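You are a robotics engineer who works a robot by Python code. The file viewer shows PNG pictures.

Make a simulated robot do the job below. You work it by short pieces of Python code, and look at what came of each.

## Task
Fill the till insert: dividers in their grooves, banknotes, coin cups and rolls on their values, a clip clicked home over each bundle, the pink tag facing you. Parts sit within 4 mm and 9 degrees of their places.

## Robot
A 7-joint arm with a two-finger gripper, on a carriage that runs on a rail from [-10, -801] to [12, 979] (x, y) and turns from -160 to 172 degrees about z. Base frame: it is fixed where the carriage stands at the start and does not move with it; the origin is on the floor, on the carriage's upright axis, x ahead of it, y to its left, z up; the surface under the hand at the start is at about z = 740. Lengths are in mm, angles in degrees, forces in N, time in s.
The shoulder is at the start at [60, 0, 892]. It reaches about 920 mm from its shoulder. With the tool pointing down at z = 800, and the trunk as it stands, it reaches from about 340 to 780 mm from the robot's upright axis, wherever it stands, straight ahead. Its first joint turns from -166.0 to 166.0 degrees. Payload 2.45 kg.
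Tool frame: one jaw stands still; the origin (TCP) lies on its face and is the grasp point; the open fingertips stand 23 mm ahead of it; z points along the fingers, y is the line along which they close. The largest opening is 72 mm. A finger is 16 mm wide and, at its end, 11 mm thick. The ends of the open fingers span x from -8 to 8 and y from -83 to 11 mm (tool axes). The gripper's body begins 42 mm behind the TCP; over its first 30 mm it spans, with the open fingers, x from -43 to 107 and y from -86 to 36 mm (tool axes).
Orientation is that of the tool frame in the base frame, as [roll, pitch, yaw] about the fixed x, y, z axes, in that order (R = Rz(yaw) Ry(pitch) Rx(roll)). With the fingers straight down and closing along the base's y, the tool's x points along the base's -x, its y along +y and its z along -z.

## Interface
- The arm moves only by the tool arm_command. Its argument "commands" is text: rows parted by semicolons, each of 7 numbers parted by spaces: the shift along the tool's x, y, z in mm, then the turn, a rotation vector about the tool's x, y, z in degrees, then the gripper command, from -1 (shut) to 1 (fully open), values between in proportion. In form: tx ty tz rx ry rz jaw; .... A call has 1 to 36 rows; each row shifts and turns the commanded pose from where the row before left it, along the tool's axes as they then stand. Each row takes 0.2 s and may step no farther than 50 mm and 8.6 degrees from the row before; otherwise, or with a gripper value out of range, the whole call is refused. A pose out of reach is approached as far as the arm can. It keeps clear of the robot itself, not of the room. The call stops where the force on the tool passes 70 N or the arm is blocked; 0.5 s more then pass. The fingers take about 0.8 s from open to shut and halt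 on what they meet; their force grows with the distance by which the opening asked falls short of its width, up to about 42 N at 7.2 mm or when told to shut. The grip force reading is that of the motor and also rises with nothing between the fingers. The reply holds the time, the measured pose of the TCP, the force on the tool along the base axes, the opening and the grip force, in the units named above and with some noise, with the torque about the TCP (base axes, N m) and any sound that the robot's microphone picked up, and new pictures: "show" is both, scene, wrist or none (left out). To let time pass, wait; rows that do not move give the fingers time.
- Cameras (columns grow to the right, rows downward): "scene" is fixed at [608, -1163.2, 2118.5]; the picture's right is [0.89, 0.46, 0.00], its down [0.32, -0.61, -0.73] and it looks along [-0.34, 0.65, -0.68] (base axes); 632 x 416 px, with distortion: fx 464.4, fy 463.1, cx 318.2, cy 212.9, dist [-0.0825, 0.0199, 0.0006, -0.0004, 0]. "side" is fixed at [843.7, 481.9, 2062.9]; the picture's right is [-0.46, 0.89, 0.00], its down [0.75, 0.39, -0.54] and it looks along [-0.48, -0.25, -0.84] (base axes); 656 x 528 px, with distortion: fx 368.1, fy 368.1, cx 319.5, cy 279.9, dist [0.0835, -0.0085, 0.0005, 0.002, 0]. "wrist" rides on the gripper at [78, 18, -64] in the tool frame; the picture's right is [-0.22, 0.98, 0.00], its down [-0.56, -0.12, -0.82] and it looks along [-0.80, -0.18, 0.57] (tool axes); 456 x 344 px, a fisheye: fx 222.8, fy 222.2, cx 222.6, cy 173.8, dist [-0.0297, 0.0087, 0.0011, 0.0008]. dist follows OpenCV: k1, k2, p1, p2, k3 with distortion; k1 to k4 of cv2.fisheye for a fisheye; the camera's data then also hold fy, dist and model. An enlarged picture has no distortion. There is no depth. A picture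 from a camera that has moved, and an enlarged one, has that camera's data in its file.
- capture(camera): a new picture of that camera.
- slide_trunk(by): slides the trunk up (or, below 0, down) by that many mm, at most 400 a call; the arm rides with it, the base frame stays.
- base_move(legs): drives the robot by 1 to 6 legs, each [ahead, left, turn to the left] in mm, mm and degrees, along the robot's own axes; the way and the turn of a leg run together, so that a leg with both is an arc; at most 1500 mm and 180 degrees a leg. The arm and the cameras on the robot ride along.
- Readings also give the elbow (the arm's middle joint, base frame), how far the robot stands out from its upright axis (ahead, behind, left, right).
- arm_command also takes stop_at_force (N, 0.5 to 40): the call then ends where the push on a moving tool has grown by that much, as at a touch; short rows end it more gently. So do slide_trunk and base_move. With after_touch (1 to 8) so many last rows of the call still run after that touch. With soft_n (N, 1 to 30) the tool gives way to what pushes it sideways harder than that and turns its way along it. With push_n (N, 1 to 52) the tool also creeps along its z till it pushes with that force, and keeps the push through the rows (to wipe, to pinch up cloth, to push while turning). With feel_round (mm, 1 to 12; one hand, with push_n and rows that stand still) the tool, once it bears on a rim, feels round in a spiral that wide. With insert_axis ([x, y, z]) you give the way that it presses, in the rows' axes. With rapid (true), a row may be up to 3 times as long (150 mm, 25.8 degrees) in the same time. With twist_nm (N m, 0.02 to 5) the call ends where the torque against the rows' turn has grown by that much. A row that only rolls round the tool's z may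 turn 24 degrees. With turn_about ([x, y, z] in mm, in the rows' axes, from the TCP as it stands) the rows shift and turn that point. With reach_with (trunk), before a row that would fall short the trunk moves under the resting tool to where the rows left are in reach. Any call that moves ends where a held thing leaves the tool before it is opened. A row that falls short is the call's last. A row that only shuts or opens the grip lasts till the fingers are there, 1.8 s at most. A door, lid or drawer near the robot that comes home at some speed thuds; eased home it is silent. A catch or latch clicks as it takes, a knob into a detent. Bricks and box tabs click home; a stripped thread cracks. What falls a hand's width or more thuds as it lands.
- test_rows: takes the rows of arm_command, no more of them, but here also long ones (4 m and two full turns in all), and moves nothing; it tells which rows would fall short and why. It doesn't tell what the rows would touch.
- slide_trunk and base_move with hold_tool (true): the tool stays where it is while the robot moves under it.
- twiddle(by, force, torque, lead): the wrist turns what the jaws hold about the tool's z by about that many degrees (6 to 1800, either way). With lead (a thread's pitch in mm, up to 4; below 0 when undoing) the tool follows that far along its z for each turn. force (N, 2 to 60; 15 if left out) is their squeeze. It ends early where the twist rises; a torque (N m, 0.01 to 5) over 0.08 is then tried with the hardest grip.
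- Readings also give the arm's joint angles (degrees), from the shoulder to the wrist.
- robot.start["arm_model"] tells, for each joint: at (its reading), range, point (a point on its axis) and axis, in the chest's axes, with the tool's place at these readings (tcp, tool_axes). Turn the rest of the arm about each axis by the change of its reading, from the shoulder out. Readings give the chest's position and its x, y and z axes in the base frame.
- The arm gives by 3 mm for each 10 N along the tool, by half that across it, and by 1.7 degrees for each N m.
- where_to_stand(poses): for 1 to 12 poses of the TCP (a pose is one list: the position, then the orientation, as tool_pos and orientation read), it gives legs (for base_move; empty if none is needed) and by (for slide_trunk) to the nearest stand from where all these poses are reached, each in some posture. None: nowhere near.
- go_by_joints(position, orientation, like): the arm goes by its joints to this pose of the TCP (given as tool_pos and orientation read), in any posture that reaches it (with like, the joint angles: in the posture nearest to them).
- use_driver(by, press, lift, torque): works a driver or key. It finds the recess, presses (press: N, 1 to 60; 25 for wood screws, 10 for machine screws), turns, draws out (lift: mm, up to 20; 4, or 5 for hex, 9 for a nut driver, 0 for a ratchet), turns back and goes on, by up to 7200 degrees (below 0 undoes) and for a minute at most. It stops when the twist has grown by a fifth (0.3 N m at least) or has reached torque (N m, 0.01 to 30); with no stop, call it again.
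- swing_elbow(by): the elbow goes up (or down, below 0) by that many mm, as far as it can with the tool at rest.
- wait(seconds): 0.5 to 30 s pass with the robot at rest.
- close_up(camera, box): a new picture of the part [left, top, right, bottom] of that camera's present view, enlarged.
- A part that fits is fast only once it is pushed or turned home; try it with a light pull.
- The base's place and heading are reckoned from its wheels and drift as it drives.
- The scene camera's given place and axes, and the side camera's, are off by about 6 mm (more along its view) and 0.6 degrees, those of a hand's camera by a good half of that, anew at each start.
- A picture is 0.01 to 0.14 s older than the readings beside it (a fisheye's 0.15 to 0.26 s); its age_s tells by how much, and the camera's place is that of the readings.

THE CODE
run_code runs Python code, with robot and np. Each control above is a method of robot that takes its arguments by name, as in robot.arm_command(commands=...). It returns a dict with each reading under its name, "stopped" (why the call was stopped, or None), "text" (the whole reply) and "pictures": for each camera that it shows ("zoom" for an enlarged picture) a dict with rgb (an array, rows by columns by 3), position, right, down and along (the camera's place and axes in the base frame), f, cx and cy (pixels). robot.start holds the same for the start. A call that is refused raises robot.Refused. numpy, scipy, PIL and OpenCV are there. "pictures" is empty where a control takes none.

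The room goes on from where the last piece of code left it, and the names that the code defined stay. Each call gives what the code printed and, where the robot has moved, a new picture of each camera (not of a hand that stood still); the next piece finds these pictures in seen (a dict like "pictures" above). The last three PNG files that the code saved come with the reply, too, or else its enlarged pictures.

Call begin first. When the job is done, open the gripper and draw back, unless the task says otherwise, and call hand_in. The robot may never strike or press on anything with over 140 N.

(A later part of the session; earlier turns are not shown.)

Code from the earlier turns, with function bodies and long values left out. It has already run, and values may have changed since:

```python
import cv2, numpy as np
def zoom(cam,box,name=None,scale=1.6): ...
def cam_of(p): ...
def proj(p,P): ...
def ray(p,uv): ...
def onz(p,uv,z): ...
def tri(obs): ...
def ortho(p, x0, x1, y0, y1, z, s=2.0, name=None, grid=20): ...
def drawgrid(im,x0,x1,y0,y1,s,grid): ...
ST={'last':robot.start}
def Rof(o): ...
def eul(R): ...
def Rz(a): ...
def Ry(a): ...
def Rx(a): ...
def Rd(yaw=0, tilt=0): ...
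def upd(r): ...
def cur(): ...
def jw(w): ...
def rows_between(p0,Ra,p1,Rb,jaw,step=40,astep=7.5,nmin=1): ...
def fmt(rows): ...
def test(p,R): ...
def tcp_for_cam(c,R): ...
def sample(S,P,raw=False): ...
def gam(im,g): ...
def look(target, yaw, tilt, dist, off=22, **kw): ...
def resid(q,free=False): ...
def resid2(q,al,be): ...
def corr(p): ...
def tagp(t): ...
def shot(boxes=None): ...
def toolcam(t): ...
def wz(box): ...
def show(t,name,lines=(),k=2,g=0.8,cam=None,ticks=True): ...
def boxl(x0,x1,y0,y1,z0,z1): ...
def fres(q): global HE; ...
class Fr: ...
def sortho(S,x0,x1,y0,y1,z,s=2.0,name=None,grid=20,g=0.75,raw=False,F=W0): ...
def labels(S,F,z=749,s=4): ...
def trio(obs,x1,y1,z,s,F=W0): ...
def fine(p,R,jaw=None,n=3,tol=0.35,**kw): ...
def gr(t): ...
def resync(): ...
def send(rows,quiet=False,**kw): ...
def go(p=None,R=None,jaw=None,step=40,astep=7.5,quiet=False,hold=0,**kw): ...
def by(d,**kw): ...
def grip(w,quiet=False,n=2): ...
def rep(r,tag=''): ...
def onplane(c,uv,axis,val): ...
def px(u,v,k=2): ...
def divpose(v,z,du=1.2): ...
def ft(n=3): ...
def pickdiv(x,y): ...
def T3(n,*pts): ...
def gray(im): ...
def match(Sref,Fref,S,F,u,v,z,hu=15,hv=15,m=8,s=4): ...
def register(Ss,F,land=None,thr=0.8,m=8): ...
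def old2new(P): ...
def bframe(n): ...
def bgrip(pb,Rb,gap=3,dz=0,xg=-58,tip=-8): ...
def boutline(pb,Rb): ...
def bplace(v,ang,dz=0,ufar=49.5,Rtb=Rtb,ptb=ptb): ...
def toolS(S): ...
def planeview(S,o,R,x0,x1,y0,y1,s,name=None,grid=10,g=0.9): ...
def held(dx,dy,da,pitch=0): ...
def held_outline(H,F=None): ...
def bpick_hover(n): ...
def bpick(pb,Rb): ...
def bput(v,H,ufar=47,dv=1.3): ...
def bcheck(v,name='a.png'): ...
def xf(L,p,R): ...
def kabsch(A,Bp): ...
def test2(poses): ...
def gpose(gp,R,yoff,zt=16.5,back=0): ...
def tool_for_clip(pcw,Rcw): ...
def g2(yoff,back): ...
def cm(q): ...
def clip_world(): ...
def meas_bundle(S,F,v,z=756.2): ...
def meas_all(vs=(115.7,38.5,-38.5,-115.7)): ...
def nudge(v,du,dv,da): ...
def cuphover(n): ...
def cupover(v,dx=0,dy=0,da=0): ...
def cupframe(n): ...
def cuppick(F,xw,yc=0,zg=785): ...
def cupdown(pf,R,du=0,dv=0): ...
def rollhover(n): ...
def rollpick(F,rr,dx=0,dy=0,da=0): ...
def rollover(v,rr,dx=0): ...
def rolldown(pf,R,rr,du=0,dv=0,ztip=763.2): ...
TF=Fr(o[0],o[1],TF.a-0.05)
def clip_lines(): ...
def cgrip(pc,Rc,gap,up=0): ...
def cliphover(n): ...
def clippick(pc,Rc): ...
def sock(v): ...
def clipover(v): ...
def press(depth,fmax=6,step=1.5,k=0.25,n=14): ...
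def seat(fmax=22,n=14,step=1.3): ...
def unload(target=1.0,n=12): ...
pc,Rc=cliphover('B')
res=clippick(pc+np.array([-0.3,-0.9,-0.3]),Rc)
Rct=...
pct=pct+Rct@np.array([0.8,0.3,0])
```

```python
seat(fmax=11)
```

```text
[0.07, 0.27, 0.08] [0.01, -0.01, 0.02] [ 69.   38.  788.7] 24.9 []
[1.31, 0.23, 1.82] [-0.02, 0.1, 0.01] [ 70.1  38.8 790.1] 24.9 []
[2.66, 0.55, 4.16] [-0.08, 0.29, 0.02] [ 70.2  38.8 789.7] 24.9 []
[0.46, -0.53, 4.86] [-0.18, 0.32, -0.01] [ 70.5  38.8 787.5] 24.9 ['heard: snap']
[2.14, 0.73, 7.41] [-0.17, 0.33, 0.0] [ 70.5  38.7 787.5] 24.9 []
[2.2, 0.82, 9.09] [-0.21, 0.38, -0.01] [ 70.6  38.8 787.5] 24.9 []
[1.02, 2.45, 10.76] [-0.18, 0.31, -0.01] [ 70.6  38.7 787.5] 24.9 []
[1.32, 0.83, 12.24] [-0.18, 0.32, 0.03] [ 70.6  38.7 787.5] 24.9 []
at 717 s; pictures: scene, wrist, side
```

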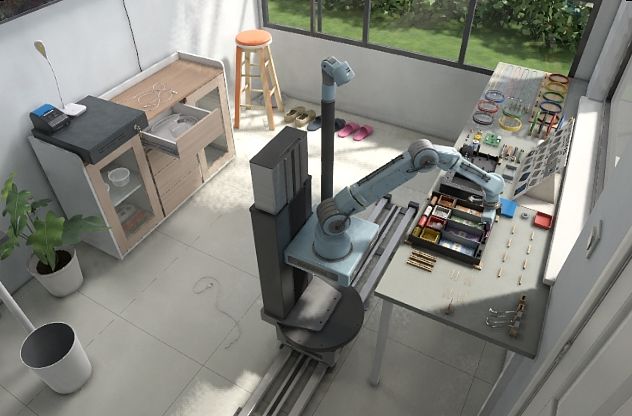

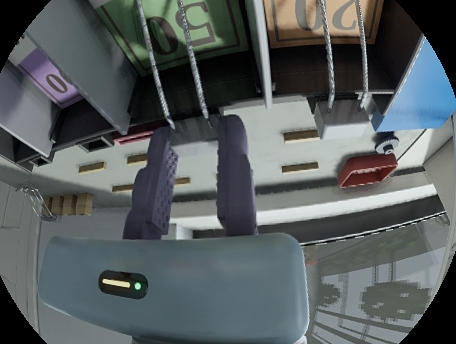

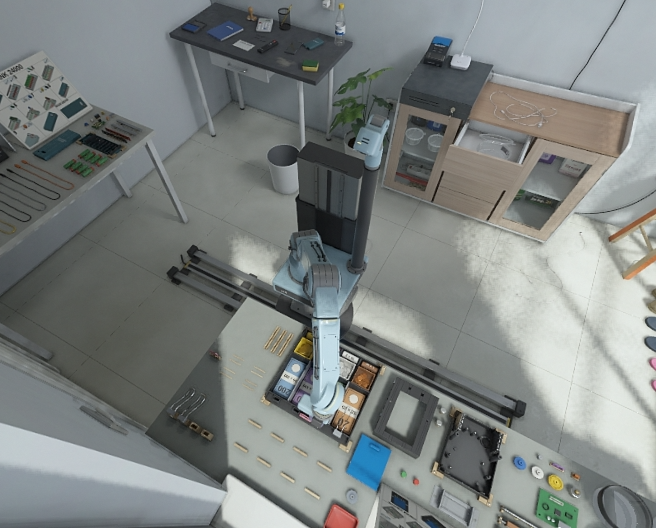

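```python
def cliprelease():
    unload()
    r=by([0,0,1.5],quiet=True,hold=2); print('pull',r['mean force'],TF.l(clip_world()[0]).round(1))
    r=by([0,0,-1.2],quiet=True,hold=2); print(r['mean force'],TF.l(clip_world()[0]).round(1))
    r=grip(31.5,n=3)
    r=by([0,2.5,0],step=1.5,hold=1,quiet=True)
    r=by([0,0,25],step=4,hold=1,stop_at_force=5)
    if r['stopped']: return False
    r=by([-10,0,40],step=12,hold=2)
    t=wz([140,0,300,160]); show(t,'c.png',g=0.6)
    return True
if cliprelease():
    by([0,0,40],quiet=True)
    go([660,150,930],Rd(0,5),quiet=True)
    pc,Rc=cliphover('C')
```

```text
[1.71, 0.02, 6.94] [-0.11, 0.08, 0.01] [ 70.6  38.7 787.5] 24.9 [-0.7  0.8 -4.2]
[1.54, 0.15, 2.33] [-0.08, 0.06, 0.01] [ 70.6  38.7 787.5] 24.9 [-0.5  0.8 -1.8]
[-2.09, -1.03, 1.11] [-0.12, 0.16, 0.02] [ 70.7  38.9 787.5] 24.9 [-0.3  0.7 -1.3]
pull [-2.37, -1.36, -1.67] [ 70.7  38.9 787.4]
[-2.79, -1.37, 0.35] [ 70.7  38.8 787.5]
 pos [609.1, 363.4, 813.8] ori [-179.8, 11.8, 179.2] F [-0.75, -0.52, 0.05] T [0.01, -0.01, 0.0] w 31.5 gf 0.1 stop None
 pos [609.1, 366.6, 838.4] ori [-179.7, 11.7, 179.2] F [-0.3, 0.7, 0.4] T [-0.03, -0.01, 0.01] w 31.5 gf 0.1 stop None
 pos [599.2, 366.3, 879.0] ori [-179.7, 11.8, 179.2] F [-0.63, -0.27, -0.18] T [-0.01, -0.02, 0.03] w 31.5 gf 0.0 stop None
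 pos [800.2, -26.0, 826.1] ori [180.0, 12.0, 179.3] F [0.3, -0.25, 0.22] T [-0.02, -0.02, -0.01] w 31.5 gf 0.0 stop None
[ 0.1  0.1 -0.3] [ 0.5  0.3 -1.1] [0.8, 63.1, -6.5, 40.9, -14.1, 75.9, -26.3]
at 732 s; pictures: scene, wrist, side, c.png, a.png
```

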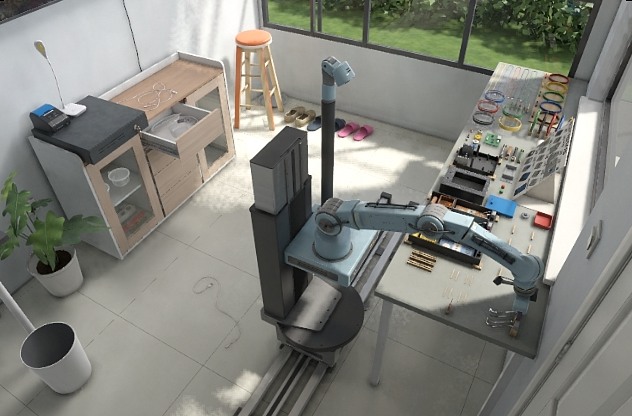

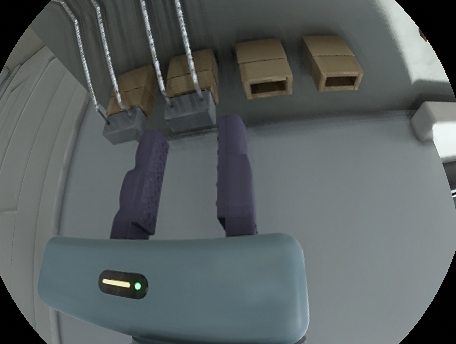

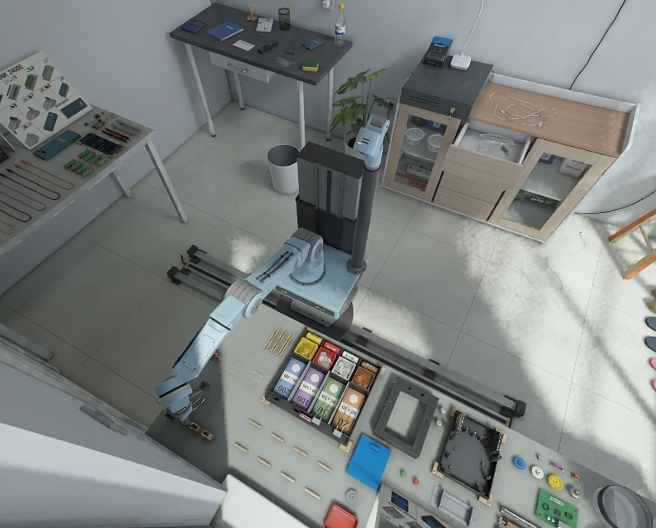

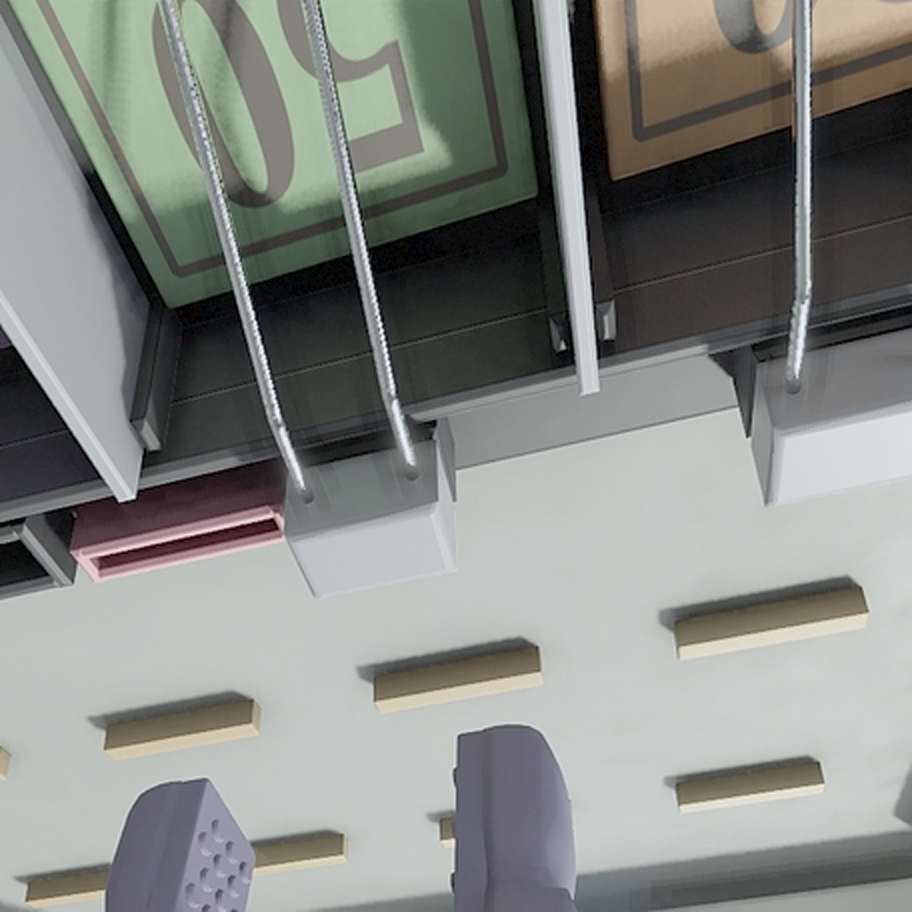

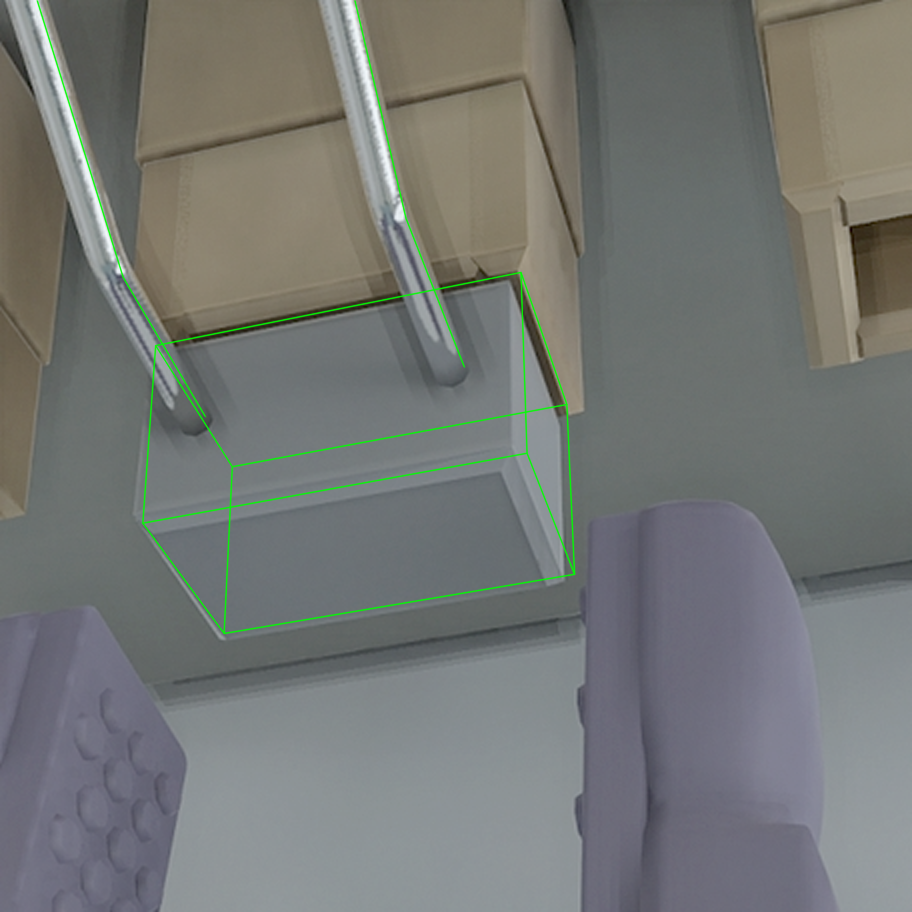

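```python
res=clippick(pc+np.array([0.0,-0.6,-0.2]),Rc)
if res:
    pct,Rct,t,t2=res
    pct=pct+Rct@np.array([0.7,0.3,0])
    show(t2,'a.png',xf(clip_lines(),pct,Rct),g=0.7,cam=toolcam(t2))
```

```text
pos [799.2, -29.6, 809.7] ori [180.0, 12.0, 179.3] F [0.15, 0.01, -0.03] T [-0.02, -0.04, -0.02] w 24.7 gf 33.4 stop None
 pos [798.4, -30.1, 832.3] ori [180.0, 12.0, 179.3] F [0.7, 0.5, 0.6] T [-0.03, -0.02, -0.01] w 24.7 gf 33.8 stop None
at 740 s; pictures: scene, wrist, side, b.png, a.png
```

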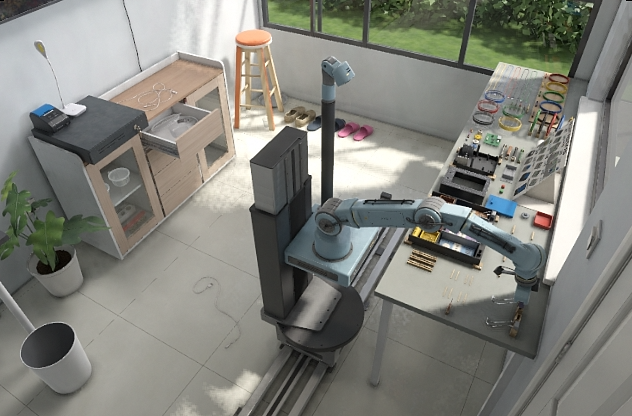

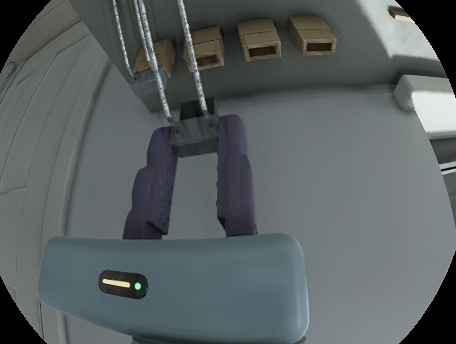

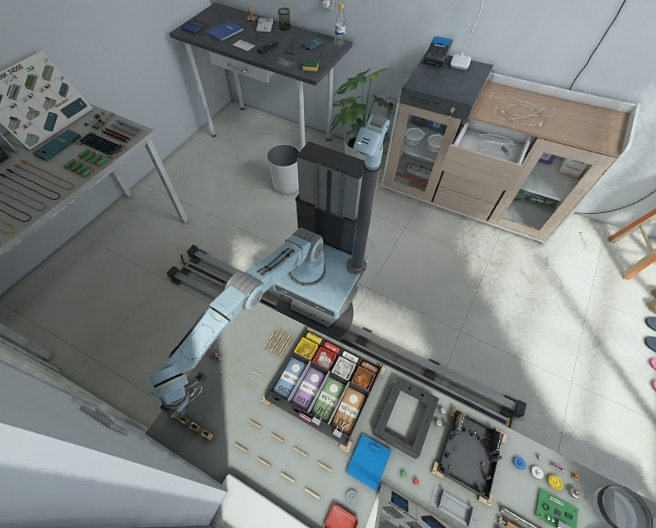

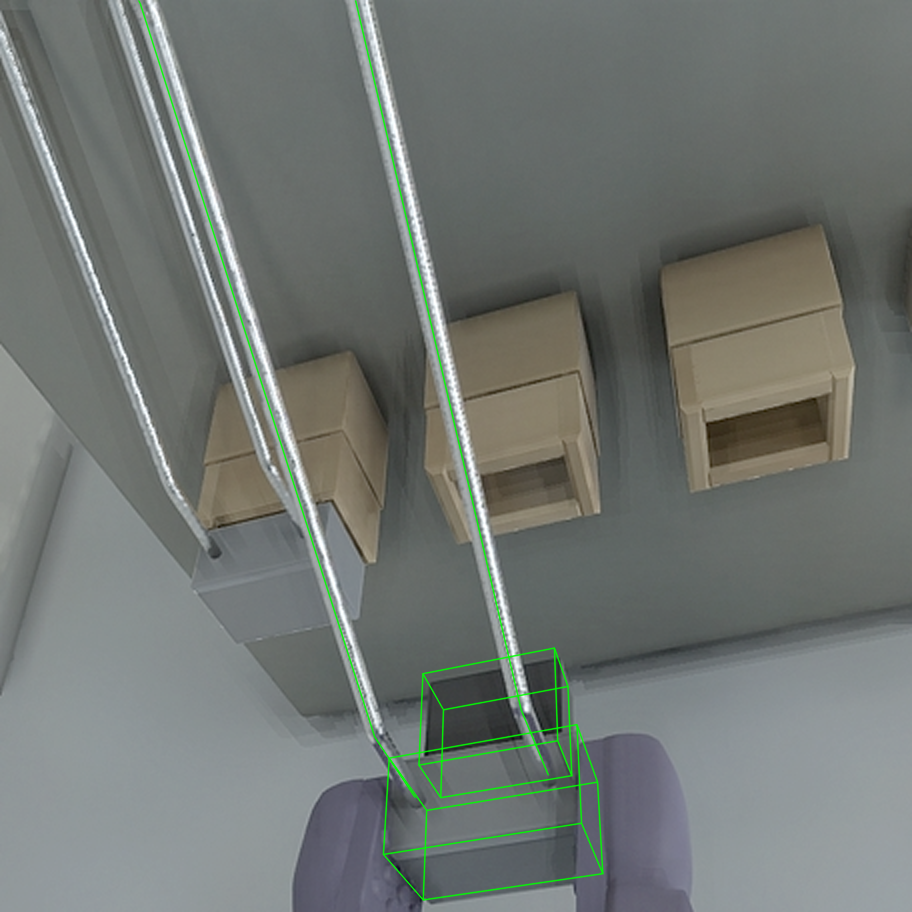

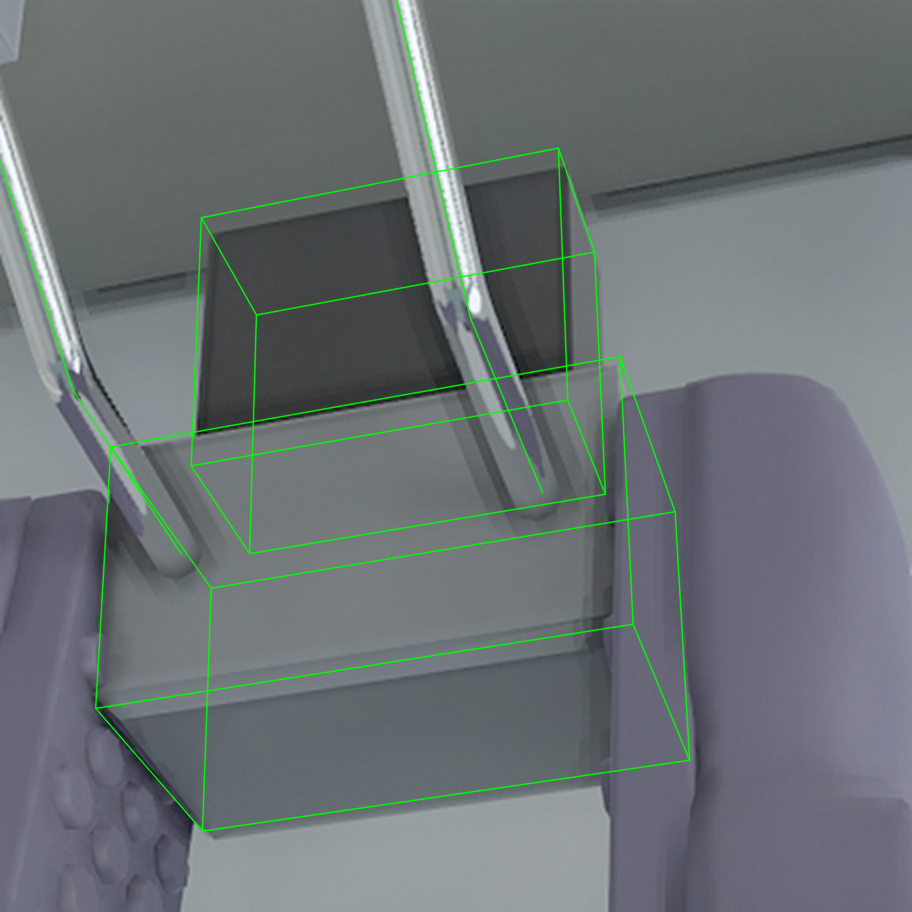

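```python
go([700,120,915],ST['R'],quiet=True)
ps,Rs=clipover(-38.5)
```

```text
pos [608.0, 284.6, 830.5] ori [180.0, 12.0, 179.3] F [-0.09, 0.02, 0.0] T [0.03, 0.01, 0.01] w 24.7 gf 33.3 stop None
[ 70.8 -39.1 804. ]
at 745 s; pictures: scene, wrist, side, a.png, b.png
```

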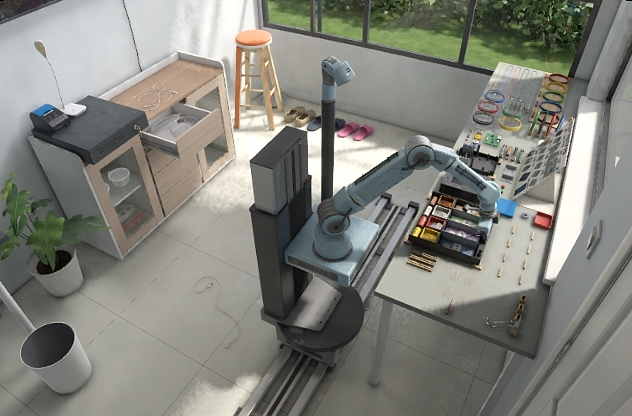

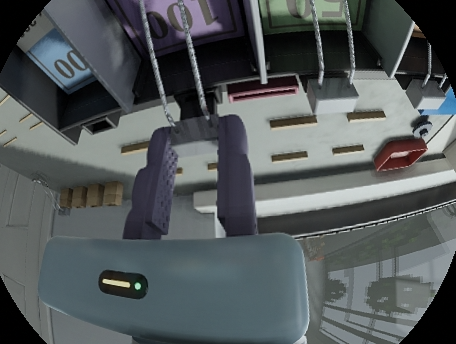

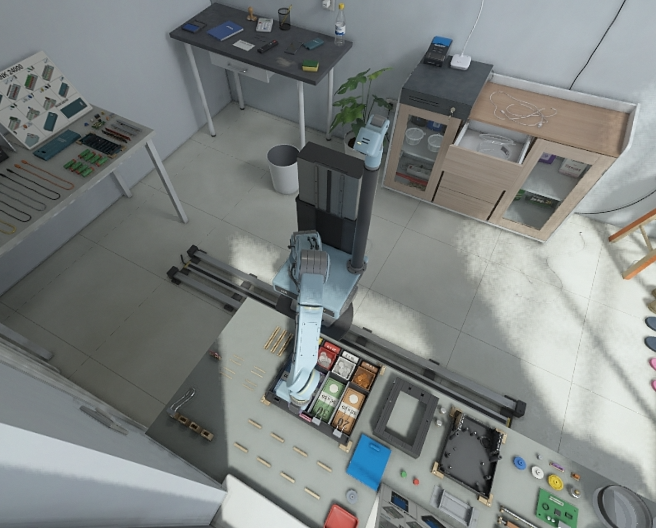

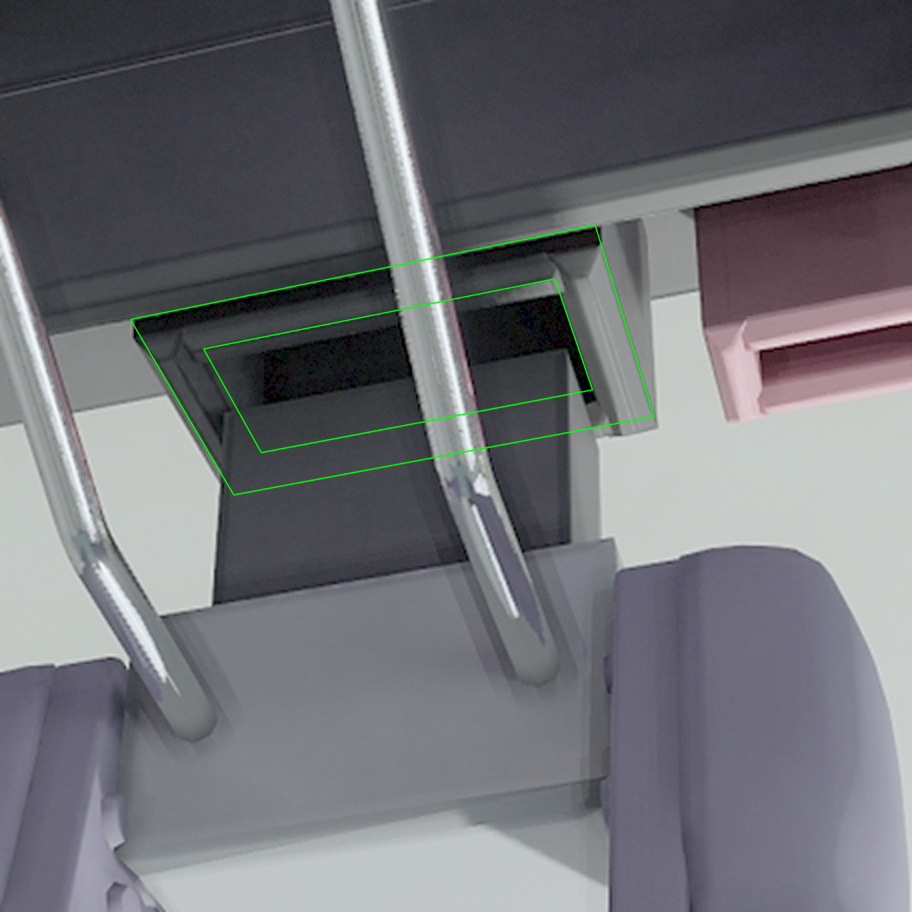

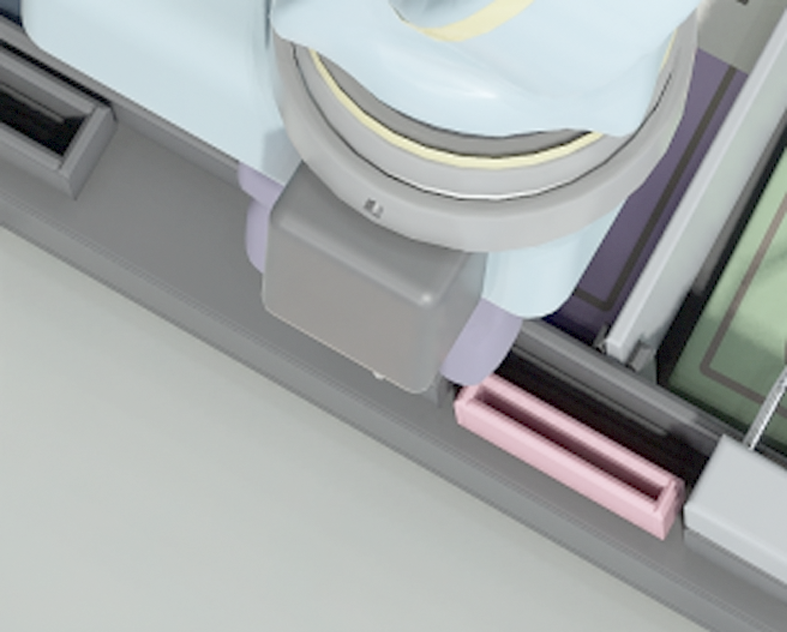

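```python
by([-0.5,0.0,-2],step=1,quiet=True); press(10)
if TF.l(clip_world()[0])[2]<795: seat(fmax=10)
```

```text
[-1.66  0.    2.53] [-0.08  0.07 -0.04] [ 68.9 -37.3 802.4]
[-1.72 -0.07  3.61] [-0.06  0.13 -0.05] [ 68.1 -37.2 800.9]
[-2.8  -0.73  0.74] [-0.01  0.13 -0.03] [ 69.1 -37.1 799. ]
[-0.84  0.56  0.1 ] [-0.02  0.03 -0.01] [ 67.8 -38.5 797.2]
[-0.4  -0.09 -0.03] [-0.01  0.01  0.02] [ 68.3 -38.7 795.6]
[-0.05 -0.35 -0.04] [-0.02  0.02 -0.04] [ 69.1 -37.7 793.4]
[ 0.14 -0.1  -0.81] [ 0.   -0.01 -0.01] [ 68.7 -37.9 793.3]
[-0.37 -0.24 -0.47] [0.01 0.   0.03] [ 68.5 -39.6 791. ]
[-0.05, 0.02, -0.05] [0.01, 0.02, -0.01] [ 68.1 -38.3 790.9] 24.7 []
[0.33, 0.41, 2.63] [-0.02, 0.25, 0.01] [ 68.8 -39.2 789.8] 24.7 []
[1.27, 0.03, 4.88] [-0.02, 0.27, 0.04] [ 68.8 -39.3 789.6] 24.7 []
[2.17, 0.59, 6.0] [-0.12, 0.37, 0.02] [ 68.9 -39.4 788.9] 24.7 []
[2.37, 0.98, 7.64] [-0.17, 0.36, 0.03] [ 68.9 -38.6 786.8] 24.7 ['heard: snap']
[1.86, 0.63, 9.41] [-0.17, 0.32, 0.0] [ 68.9 -38.7 786.9] 24.7 []
[1.3, 0.71, 12.05] [-0.19, 0.39, 0.06] [ 69.  -38.7 786.9] 24.7 []
at 759 s; pictures: scene, wrist, side
```

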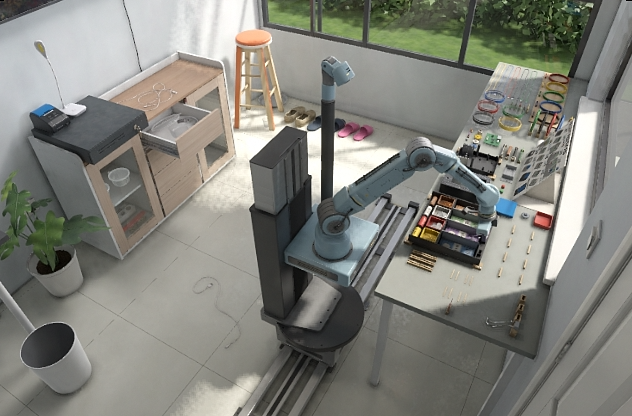

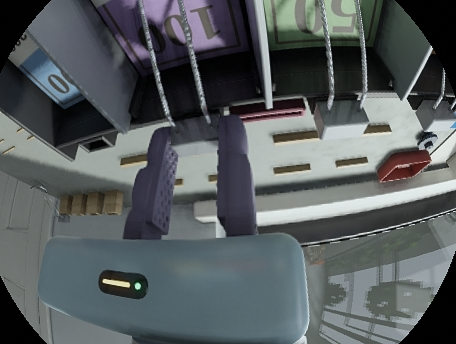

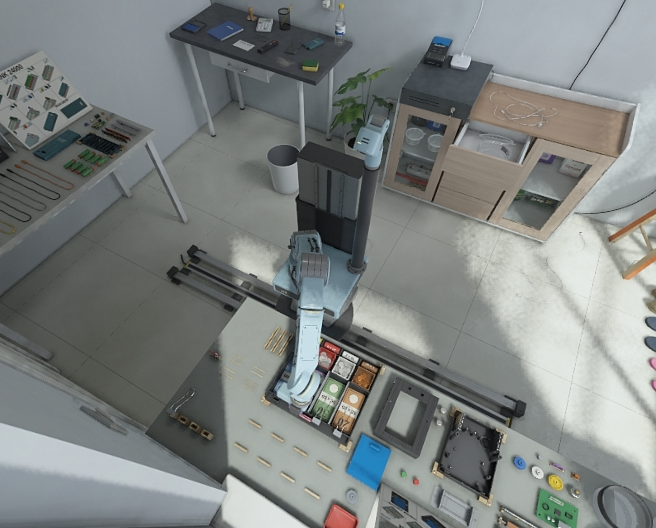

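```python
if cliprelease():
    by([0,0,40],quiet=True)
    go([660,120,930],Rd(0,5),quiet=True)
    pc,Rc=cliphover('D')
```

```text
[1.85, 0.76, 7.04] [-0.19, 0.41, 0.03] [ 69.  -38.7 786.9] 24.7 [-0.1  0.  -1.8]
[-0.73, -0.37, 3.28] [-0.1, 0.28, -0.01] [ 69.1 -38.7 786.9] 24.7 [0.1 0.1 0.7]
[-1.89, -1.06, 1.06] [-0.11, 0.27, 0.01] [ 69.1 -38.7 786.9] 24.7 [-0.   0.1  1.6]
pull [-2.43, -1.59, -4.21] [ 69.1 -38.7 786.9]
[-2.45, -1.47, -4.28] [ 69.1 -38.7 786.9]
 pos [607.2, 286.1, 814.6] ori [-179.6, 11.2, 179.4] F [0.0, 0.82, -0.33] T [0.08, 0.0, 0.02] w 31.4 gf 0.0 stop None
 pos [607.6, 289.6, 840.1] ori [-179.9, 11.8, 179.2] F [-0.2, -0.9, -0.8] T [0.02, 0.02, -0.01] w 31.4 gf 0.1 stop None
 pos [596.3, 288.8, 879.7] ori [-179.9, 11.8, 179.2] F [0.19, -0.01, 0.39] T [-0.03, -0.04, 0.02] w 31.4 gf 0.0 stop None
 pos [798.4, -73.0, 826.8] ori [-179.8, 12.1, 179.1] F [-0.23, -0.21, 0.03] T [0.02, -0.04, 0.0] w 31.4 gf 0.0 stop None
[-0.2 -0.3 -0.1] [-0.7 -1.  -0.4] [4.1, 63.6, -7.9, 39.8, -12.5, 76.6, -30.6]
at 774 s; pictures: scene, wrist, side, c.png, a.png
```

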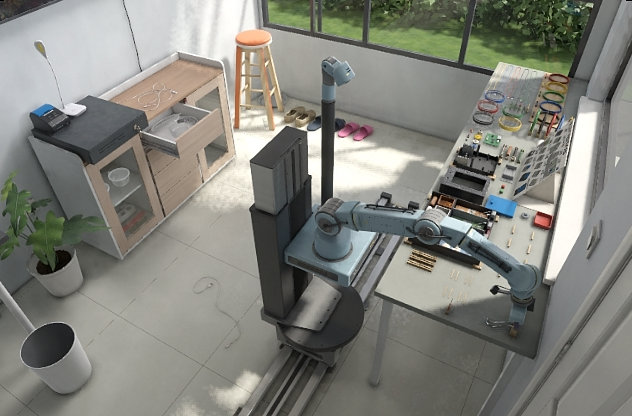

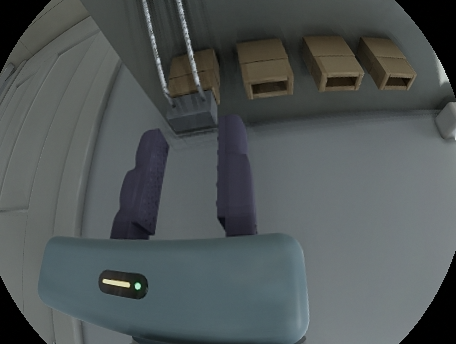

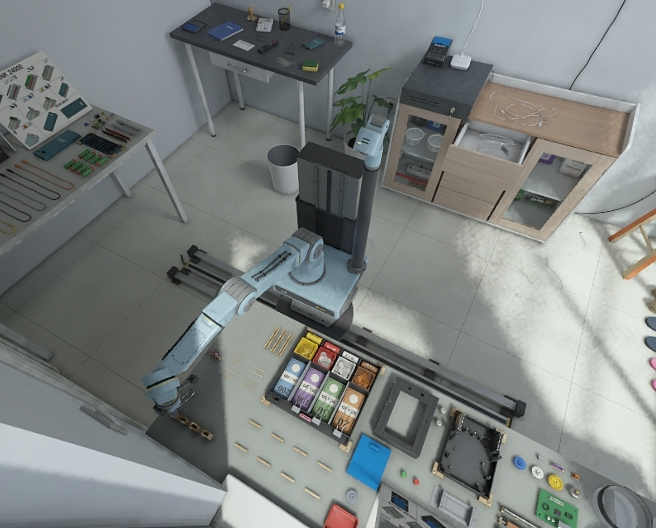

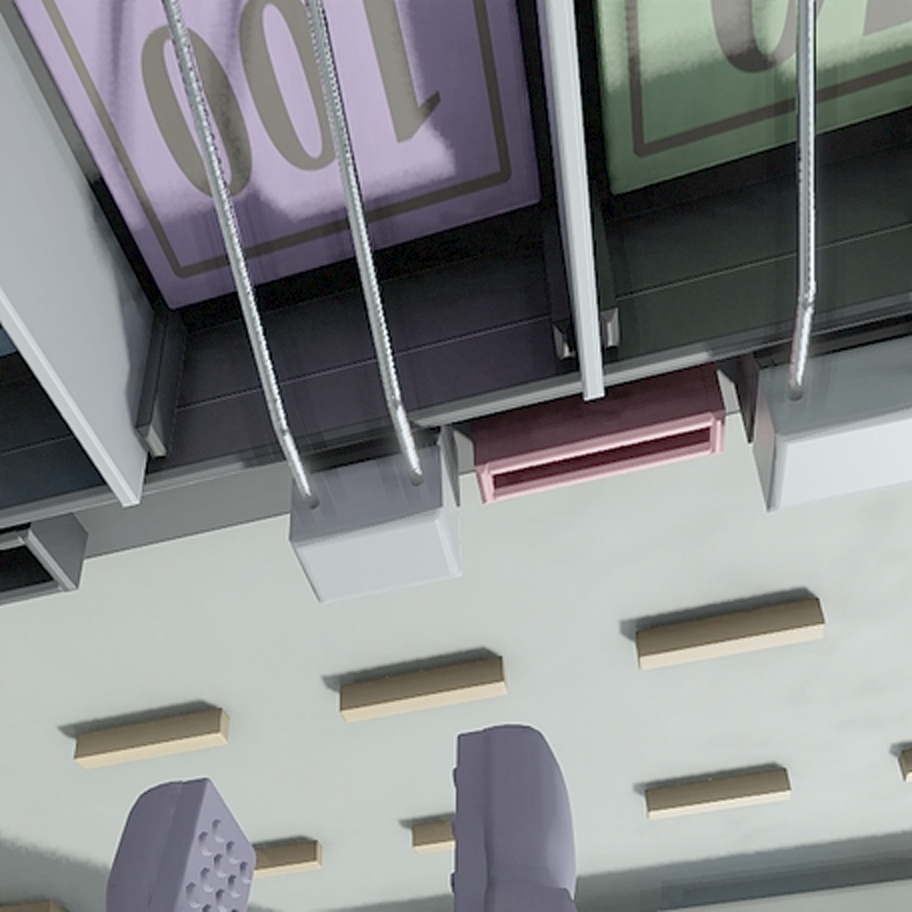

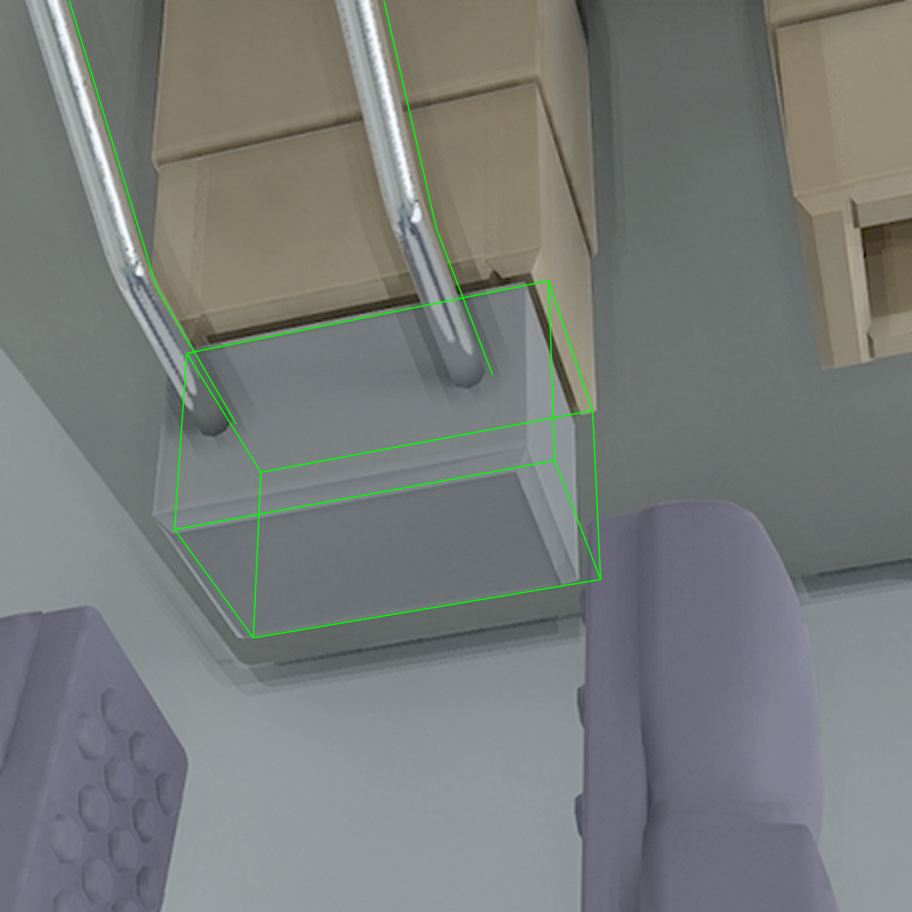

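```python
res=clippick(pc+np.array([-0.5,-0.7,-0.3]),Rc)
if res:
    pct,Rct,t,t2=res
    pct=pct+Rct@np.array([0.9,0.3,0.3])
    show(t2,'a.png',xf(clip_lines(),pct,Rct),g=0.7,cam=toolcam(t2))
```

```text
pos [797.4, -76.3, 807.9] ori [179.7, 12.0, 179.4] F [0.29, -0.04, 0.17] T [0.01, -0.03, -0.02] w 24.9 gf 33.8 stop None
 pos [797.4, -76.9, 833.0] ori [179.7, 12.0, 179.3] F [-0.4, -0.8, 0.2] T [0.02, 0.01, 0.01] w 24.9 gf 33.7 stop None
at 782 s; pictures: scene, wrist, side, b.png, a.png
```

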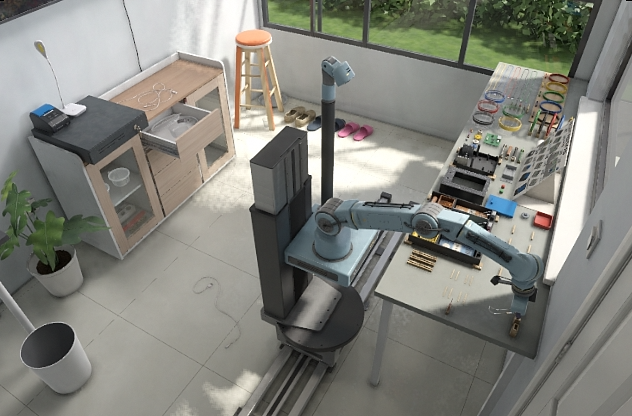

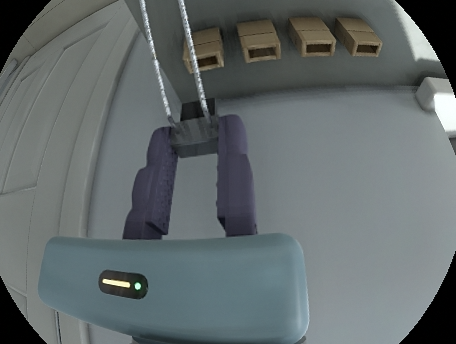

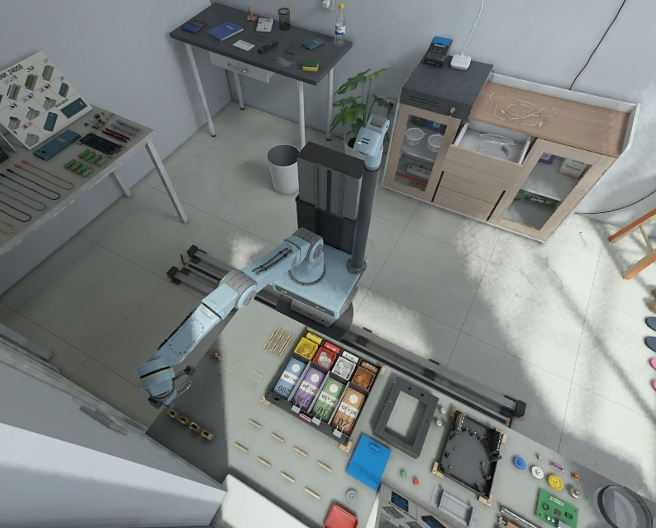

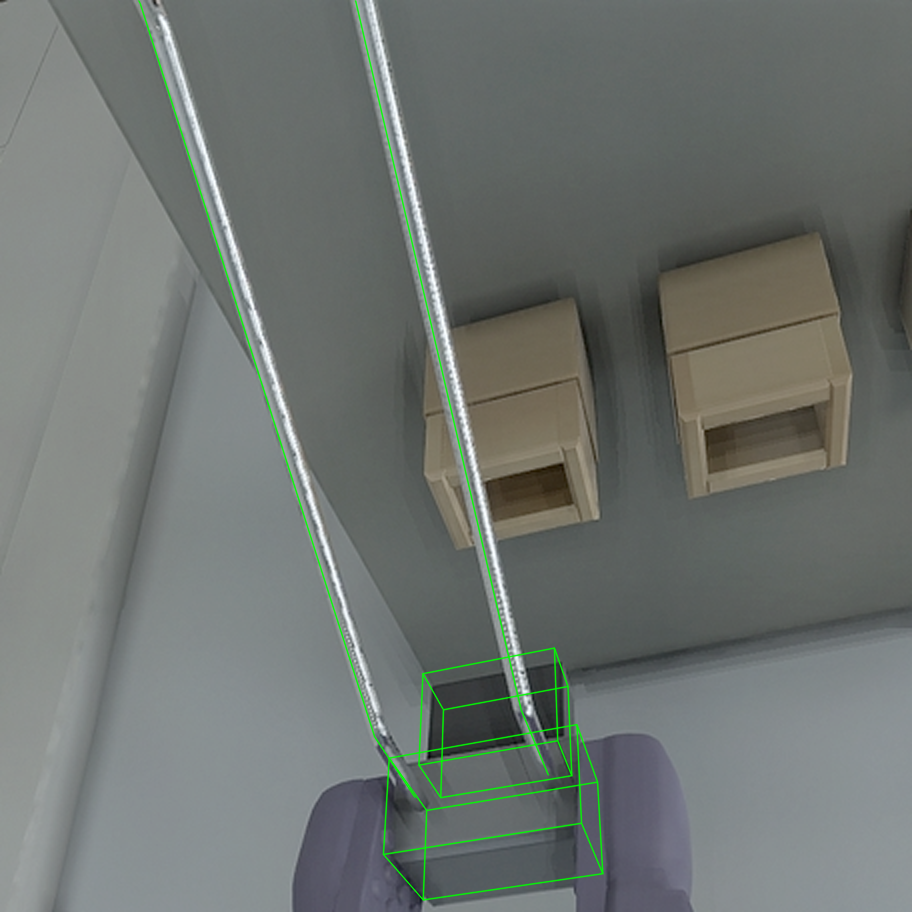

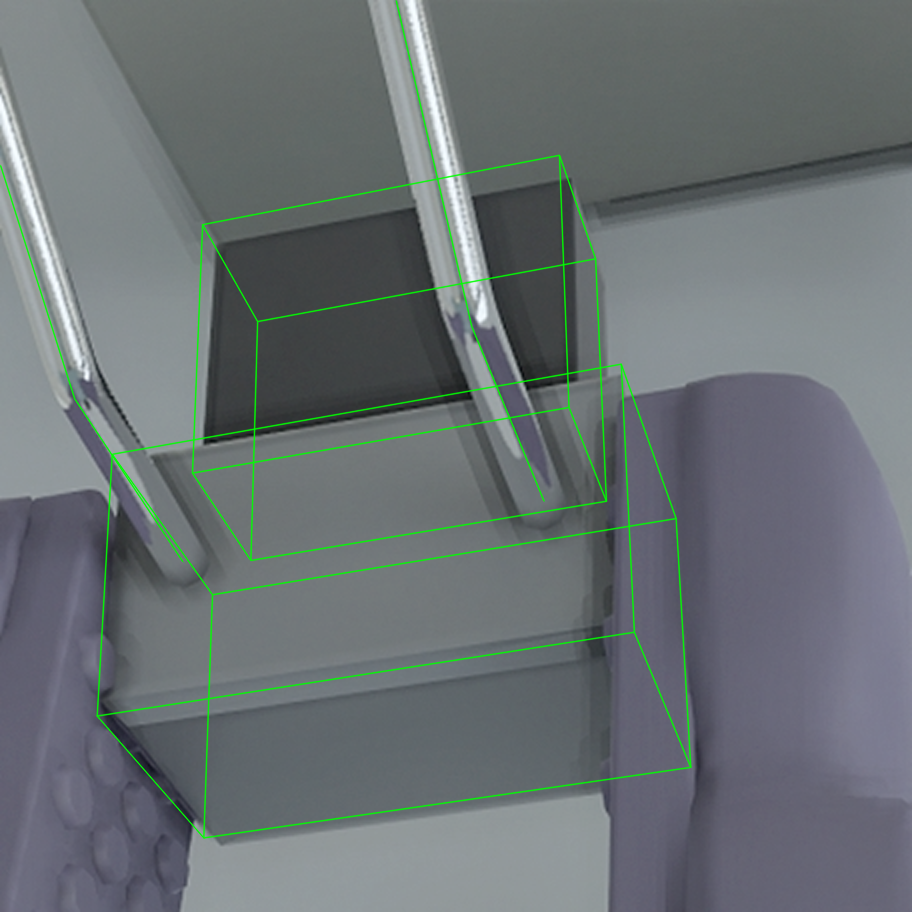

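```python
pct=pct+Rct@np.array([0.8,0.2,0])
go([700,80,915],ST['R'],quiet=True)
ps,Rs=clipover(-115.5)
```

```text
pos [605.4, 209.5, 828.4] ori [-179.7, 11.9, 179.5] F [-0.26, 0.2, 1.03] T [-0.03, 0.03, 0.0] w 24.9 gf 34.4 stop None
[  70.1 -114.1  802.3]
at 788 s; pictures: scene, wrist, side, a.png, b.png
```

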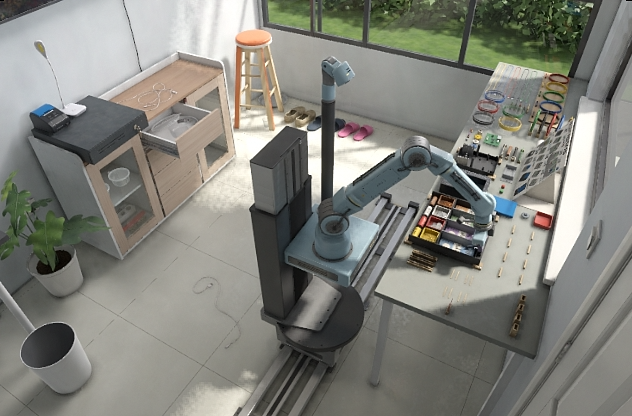

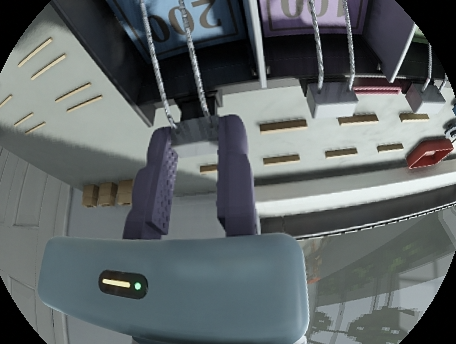

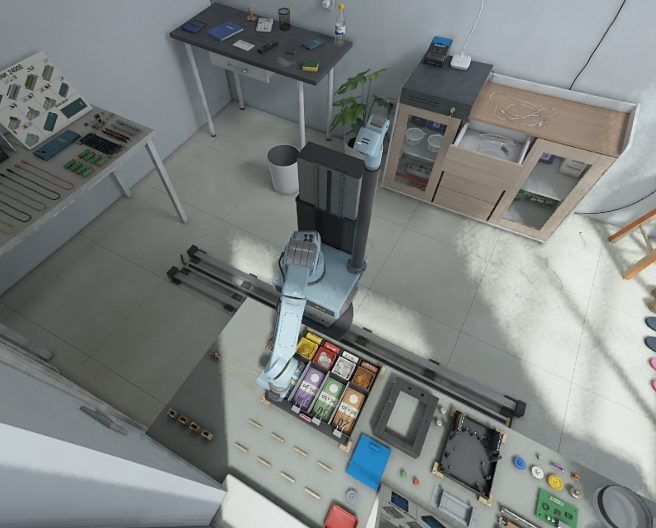

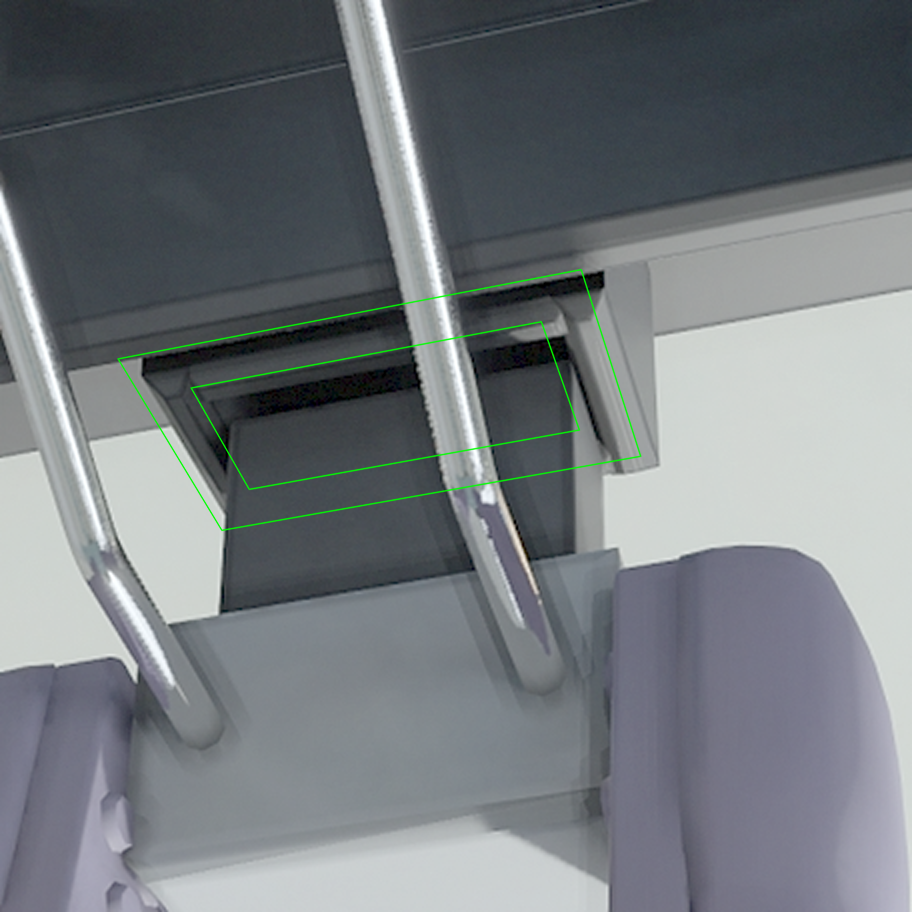

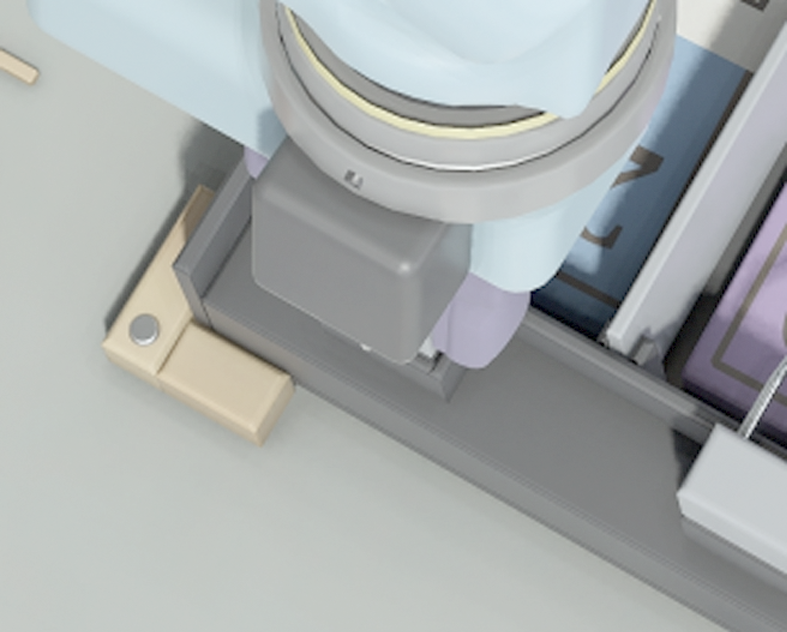

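```python
by([0,0.0,-2],step=1,quiet=True); press(10)
if TF.l(clip_world()[0])[2]<795: seat(fmax=10)
```

```text
[-2.66 -0.84  0.81] [-0.02  0.11 -0.01] [  68.7 -114.6  799.9]
[-0.27 -0.13 -0.77] [-0.01  0.01  0.03] [  69.5 -114.5  798.6]
[ 0.31  0.35 -0.29] [0.01 0.   0.  ] [  68.9 -115.5  798.6]
[-0.01  0.14 -0.48] [0.01 0.   0.  ] [  67.3 -115.1  798.1]
[-2.27 -1.07  0.92] [-0.07  0.1  -0.05] [  69.5 -115.5  795.1]
[-0.75 -0.1   0.79] [ 0.01  0.01 -0.01] [  69.4 -113.5  793.3]
[-0.17 -0.24  0.15] [-0.01  0.    0.01] [  68.  -114.3  791.3]
[ 1.03 -0.05  2.14] [-0.04  0.16  0.  ] [  68.9 -115.6  790.7]
[1.7, 0.2, 4.07] [-0.05, 0.3, 0.0] [  68.9 -115.5  790.4] 24.9 []
[1.5, 0.81, 4.96] [-0.06, 0.35, -0.01] [  68.6 -115.4  789.5] 24.9 []
[2.45, 0.1, 5.63] [-0.02, 0.29, -0.01] [  69.9 -115.5  787.6] 24.9 ['heard: snap']
[1.72, -0.33, 7.13] [0.04, 0.29, -0.03] [  70.  -115.5  787.6] 24.9 []
[0.31, -0.41, 11.19] [-0.03, 0.28, -0.02] [  70.1 -115.5  787.5] 24.9 []
at 800 s; pictures: scene, wrist, side
```

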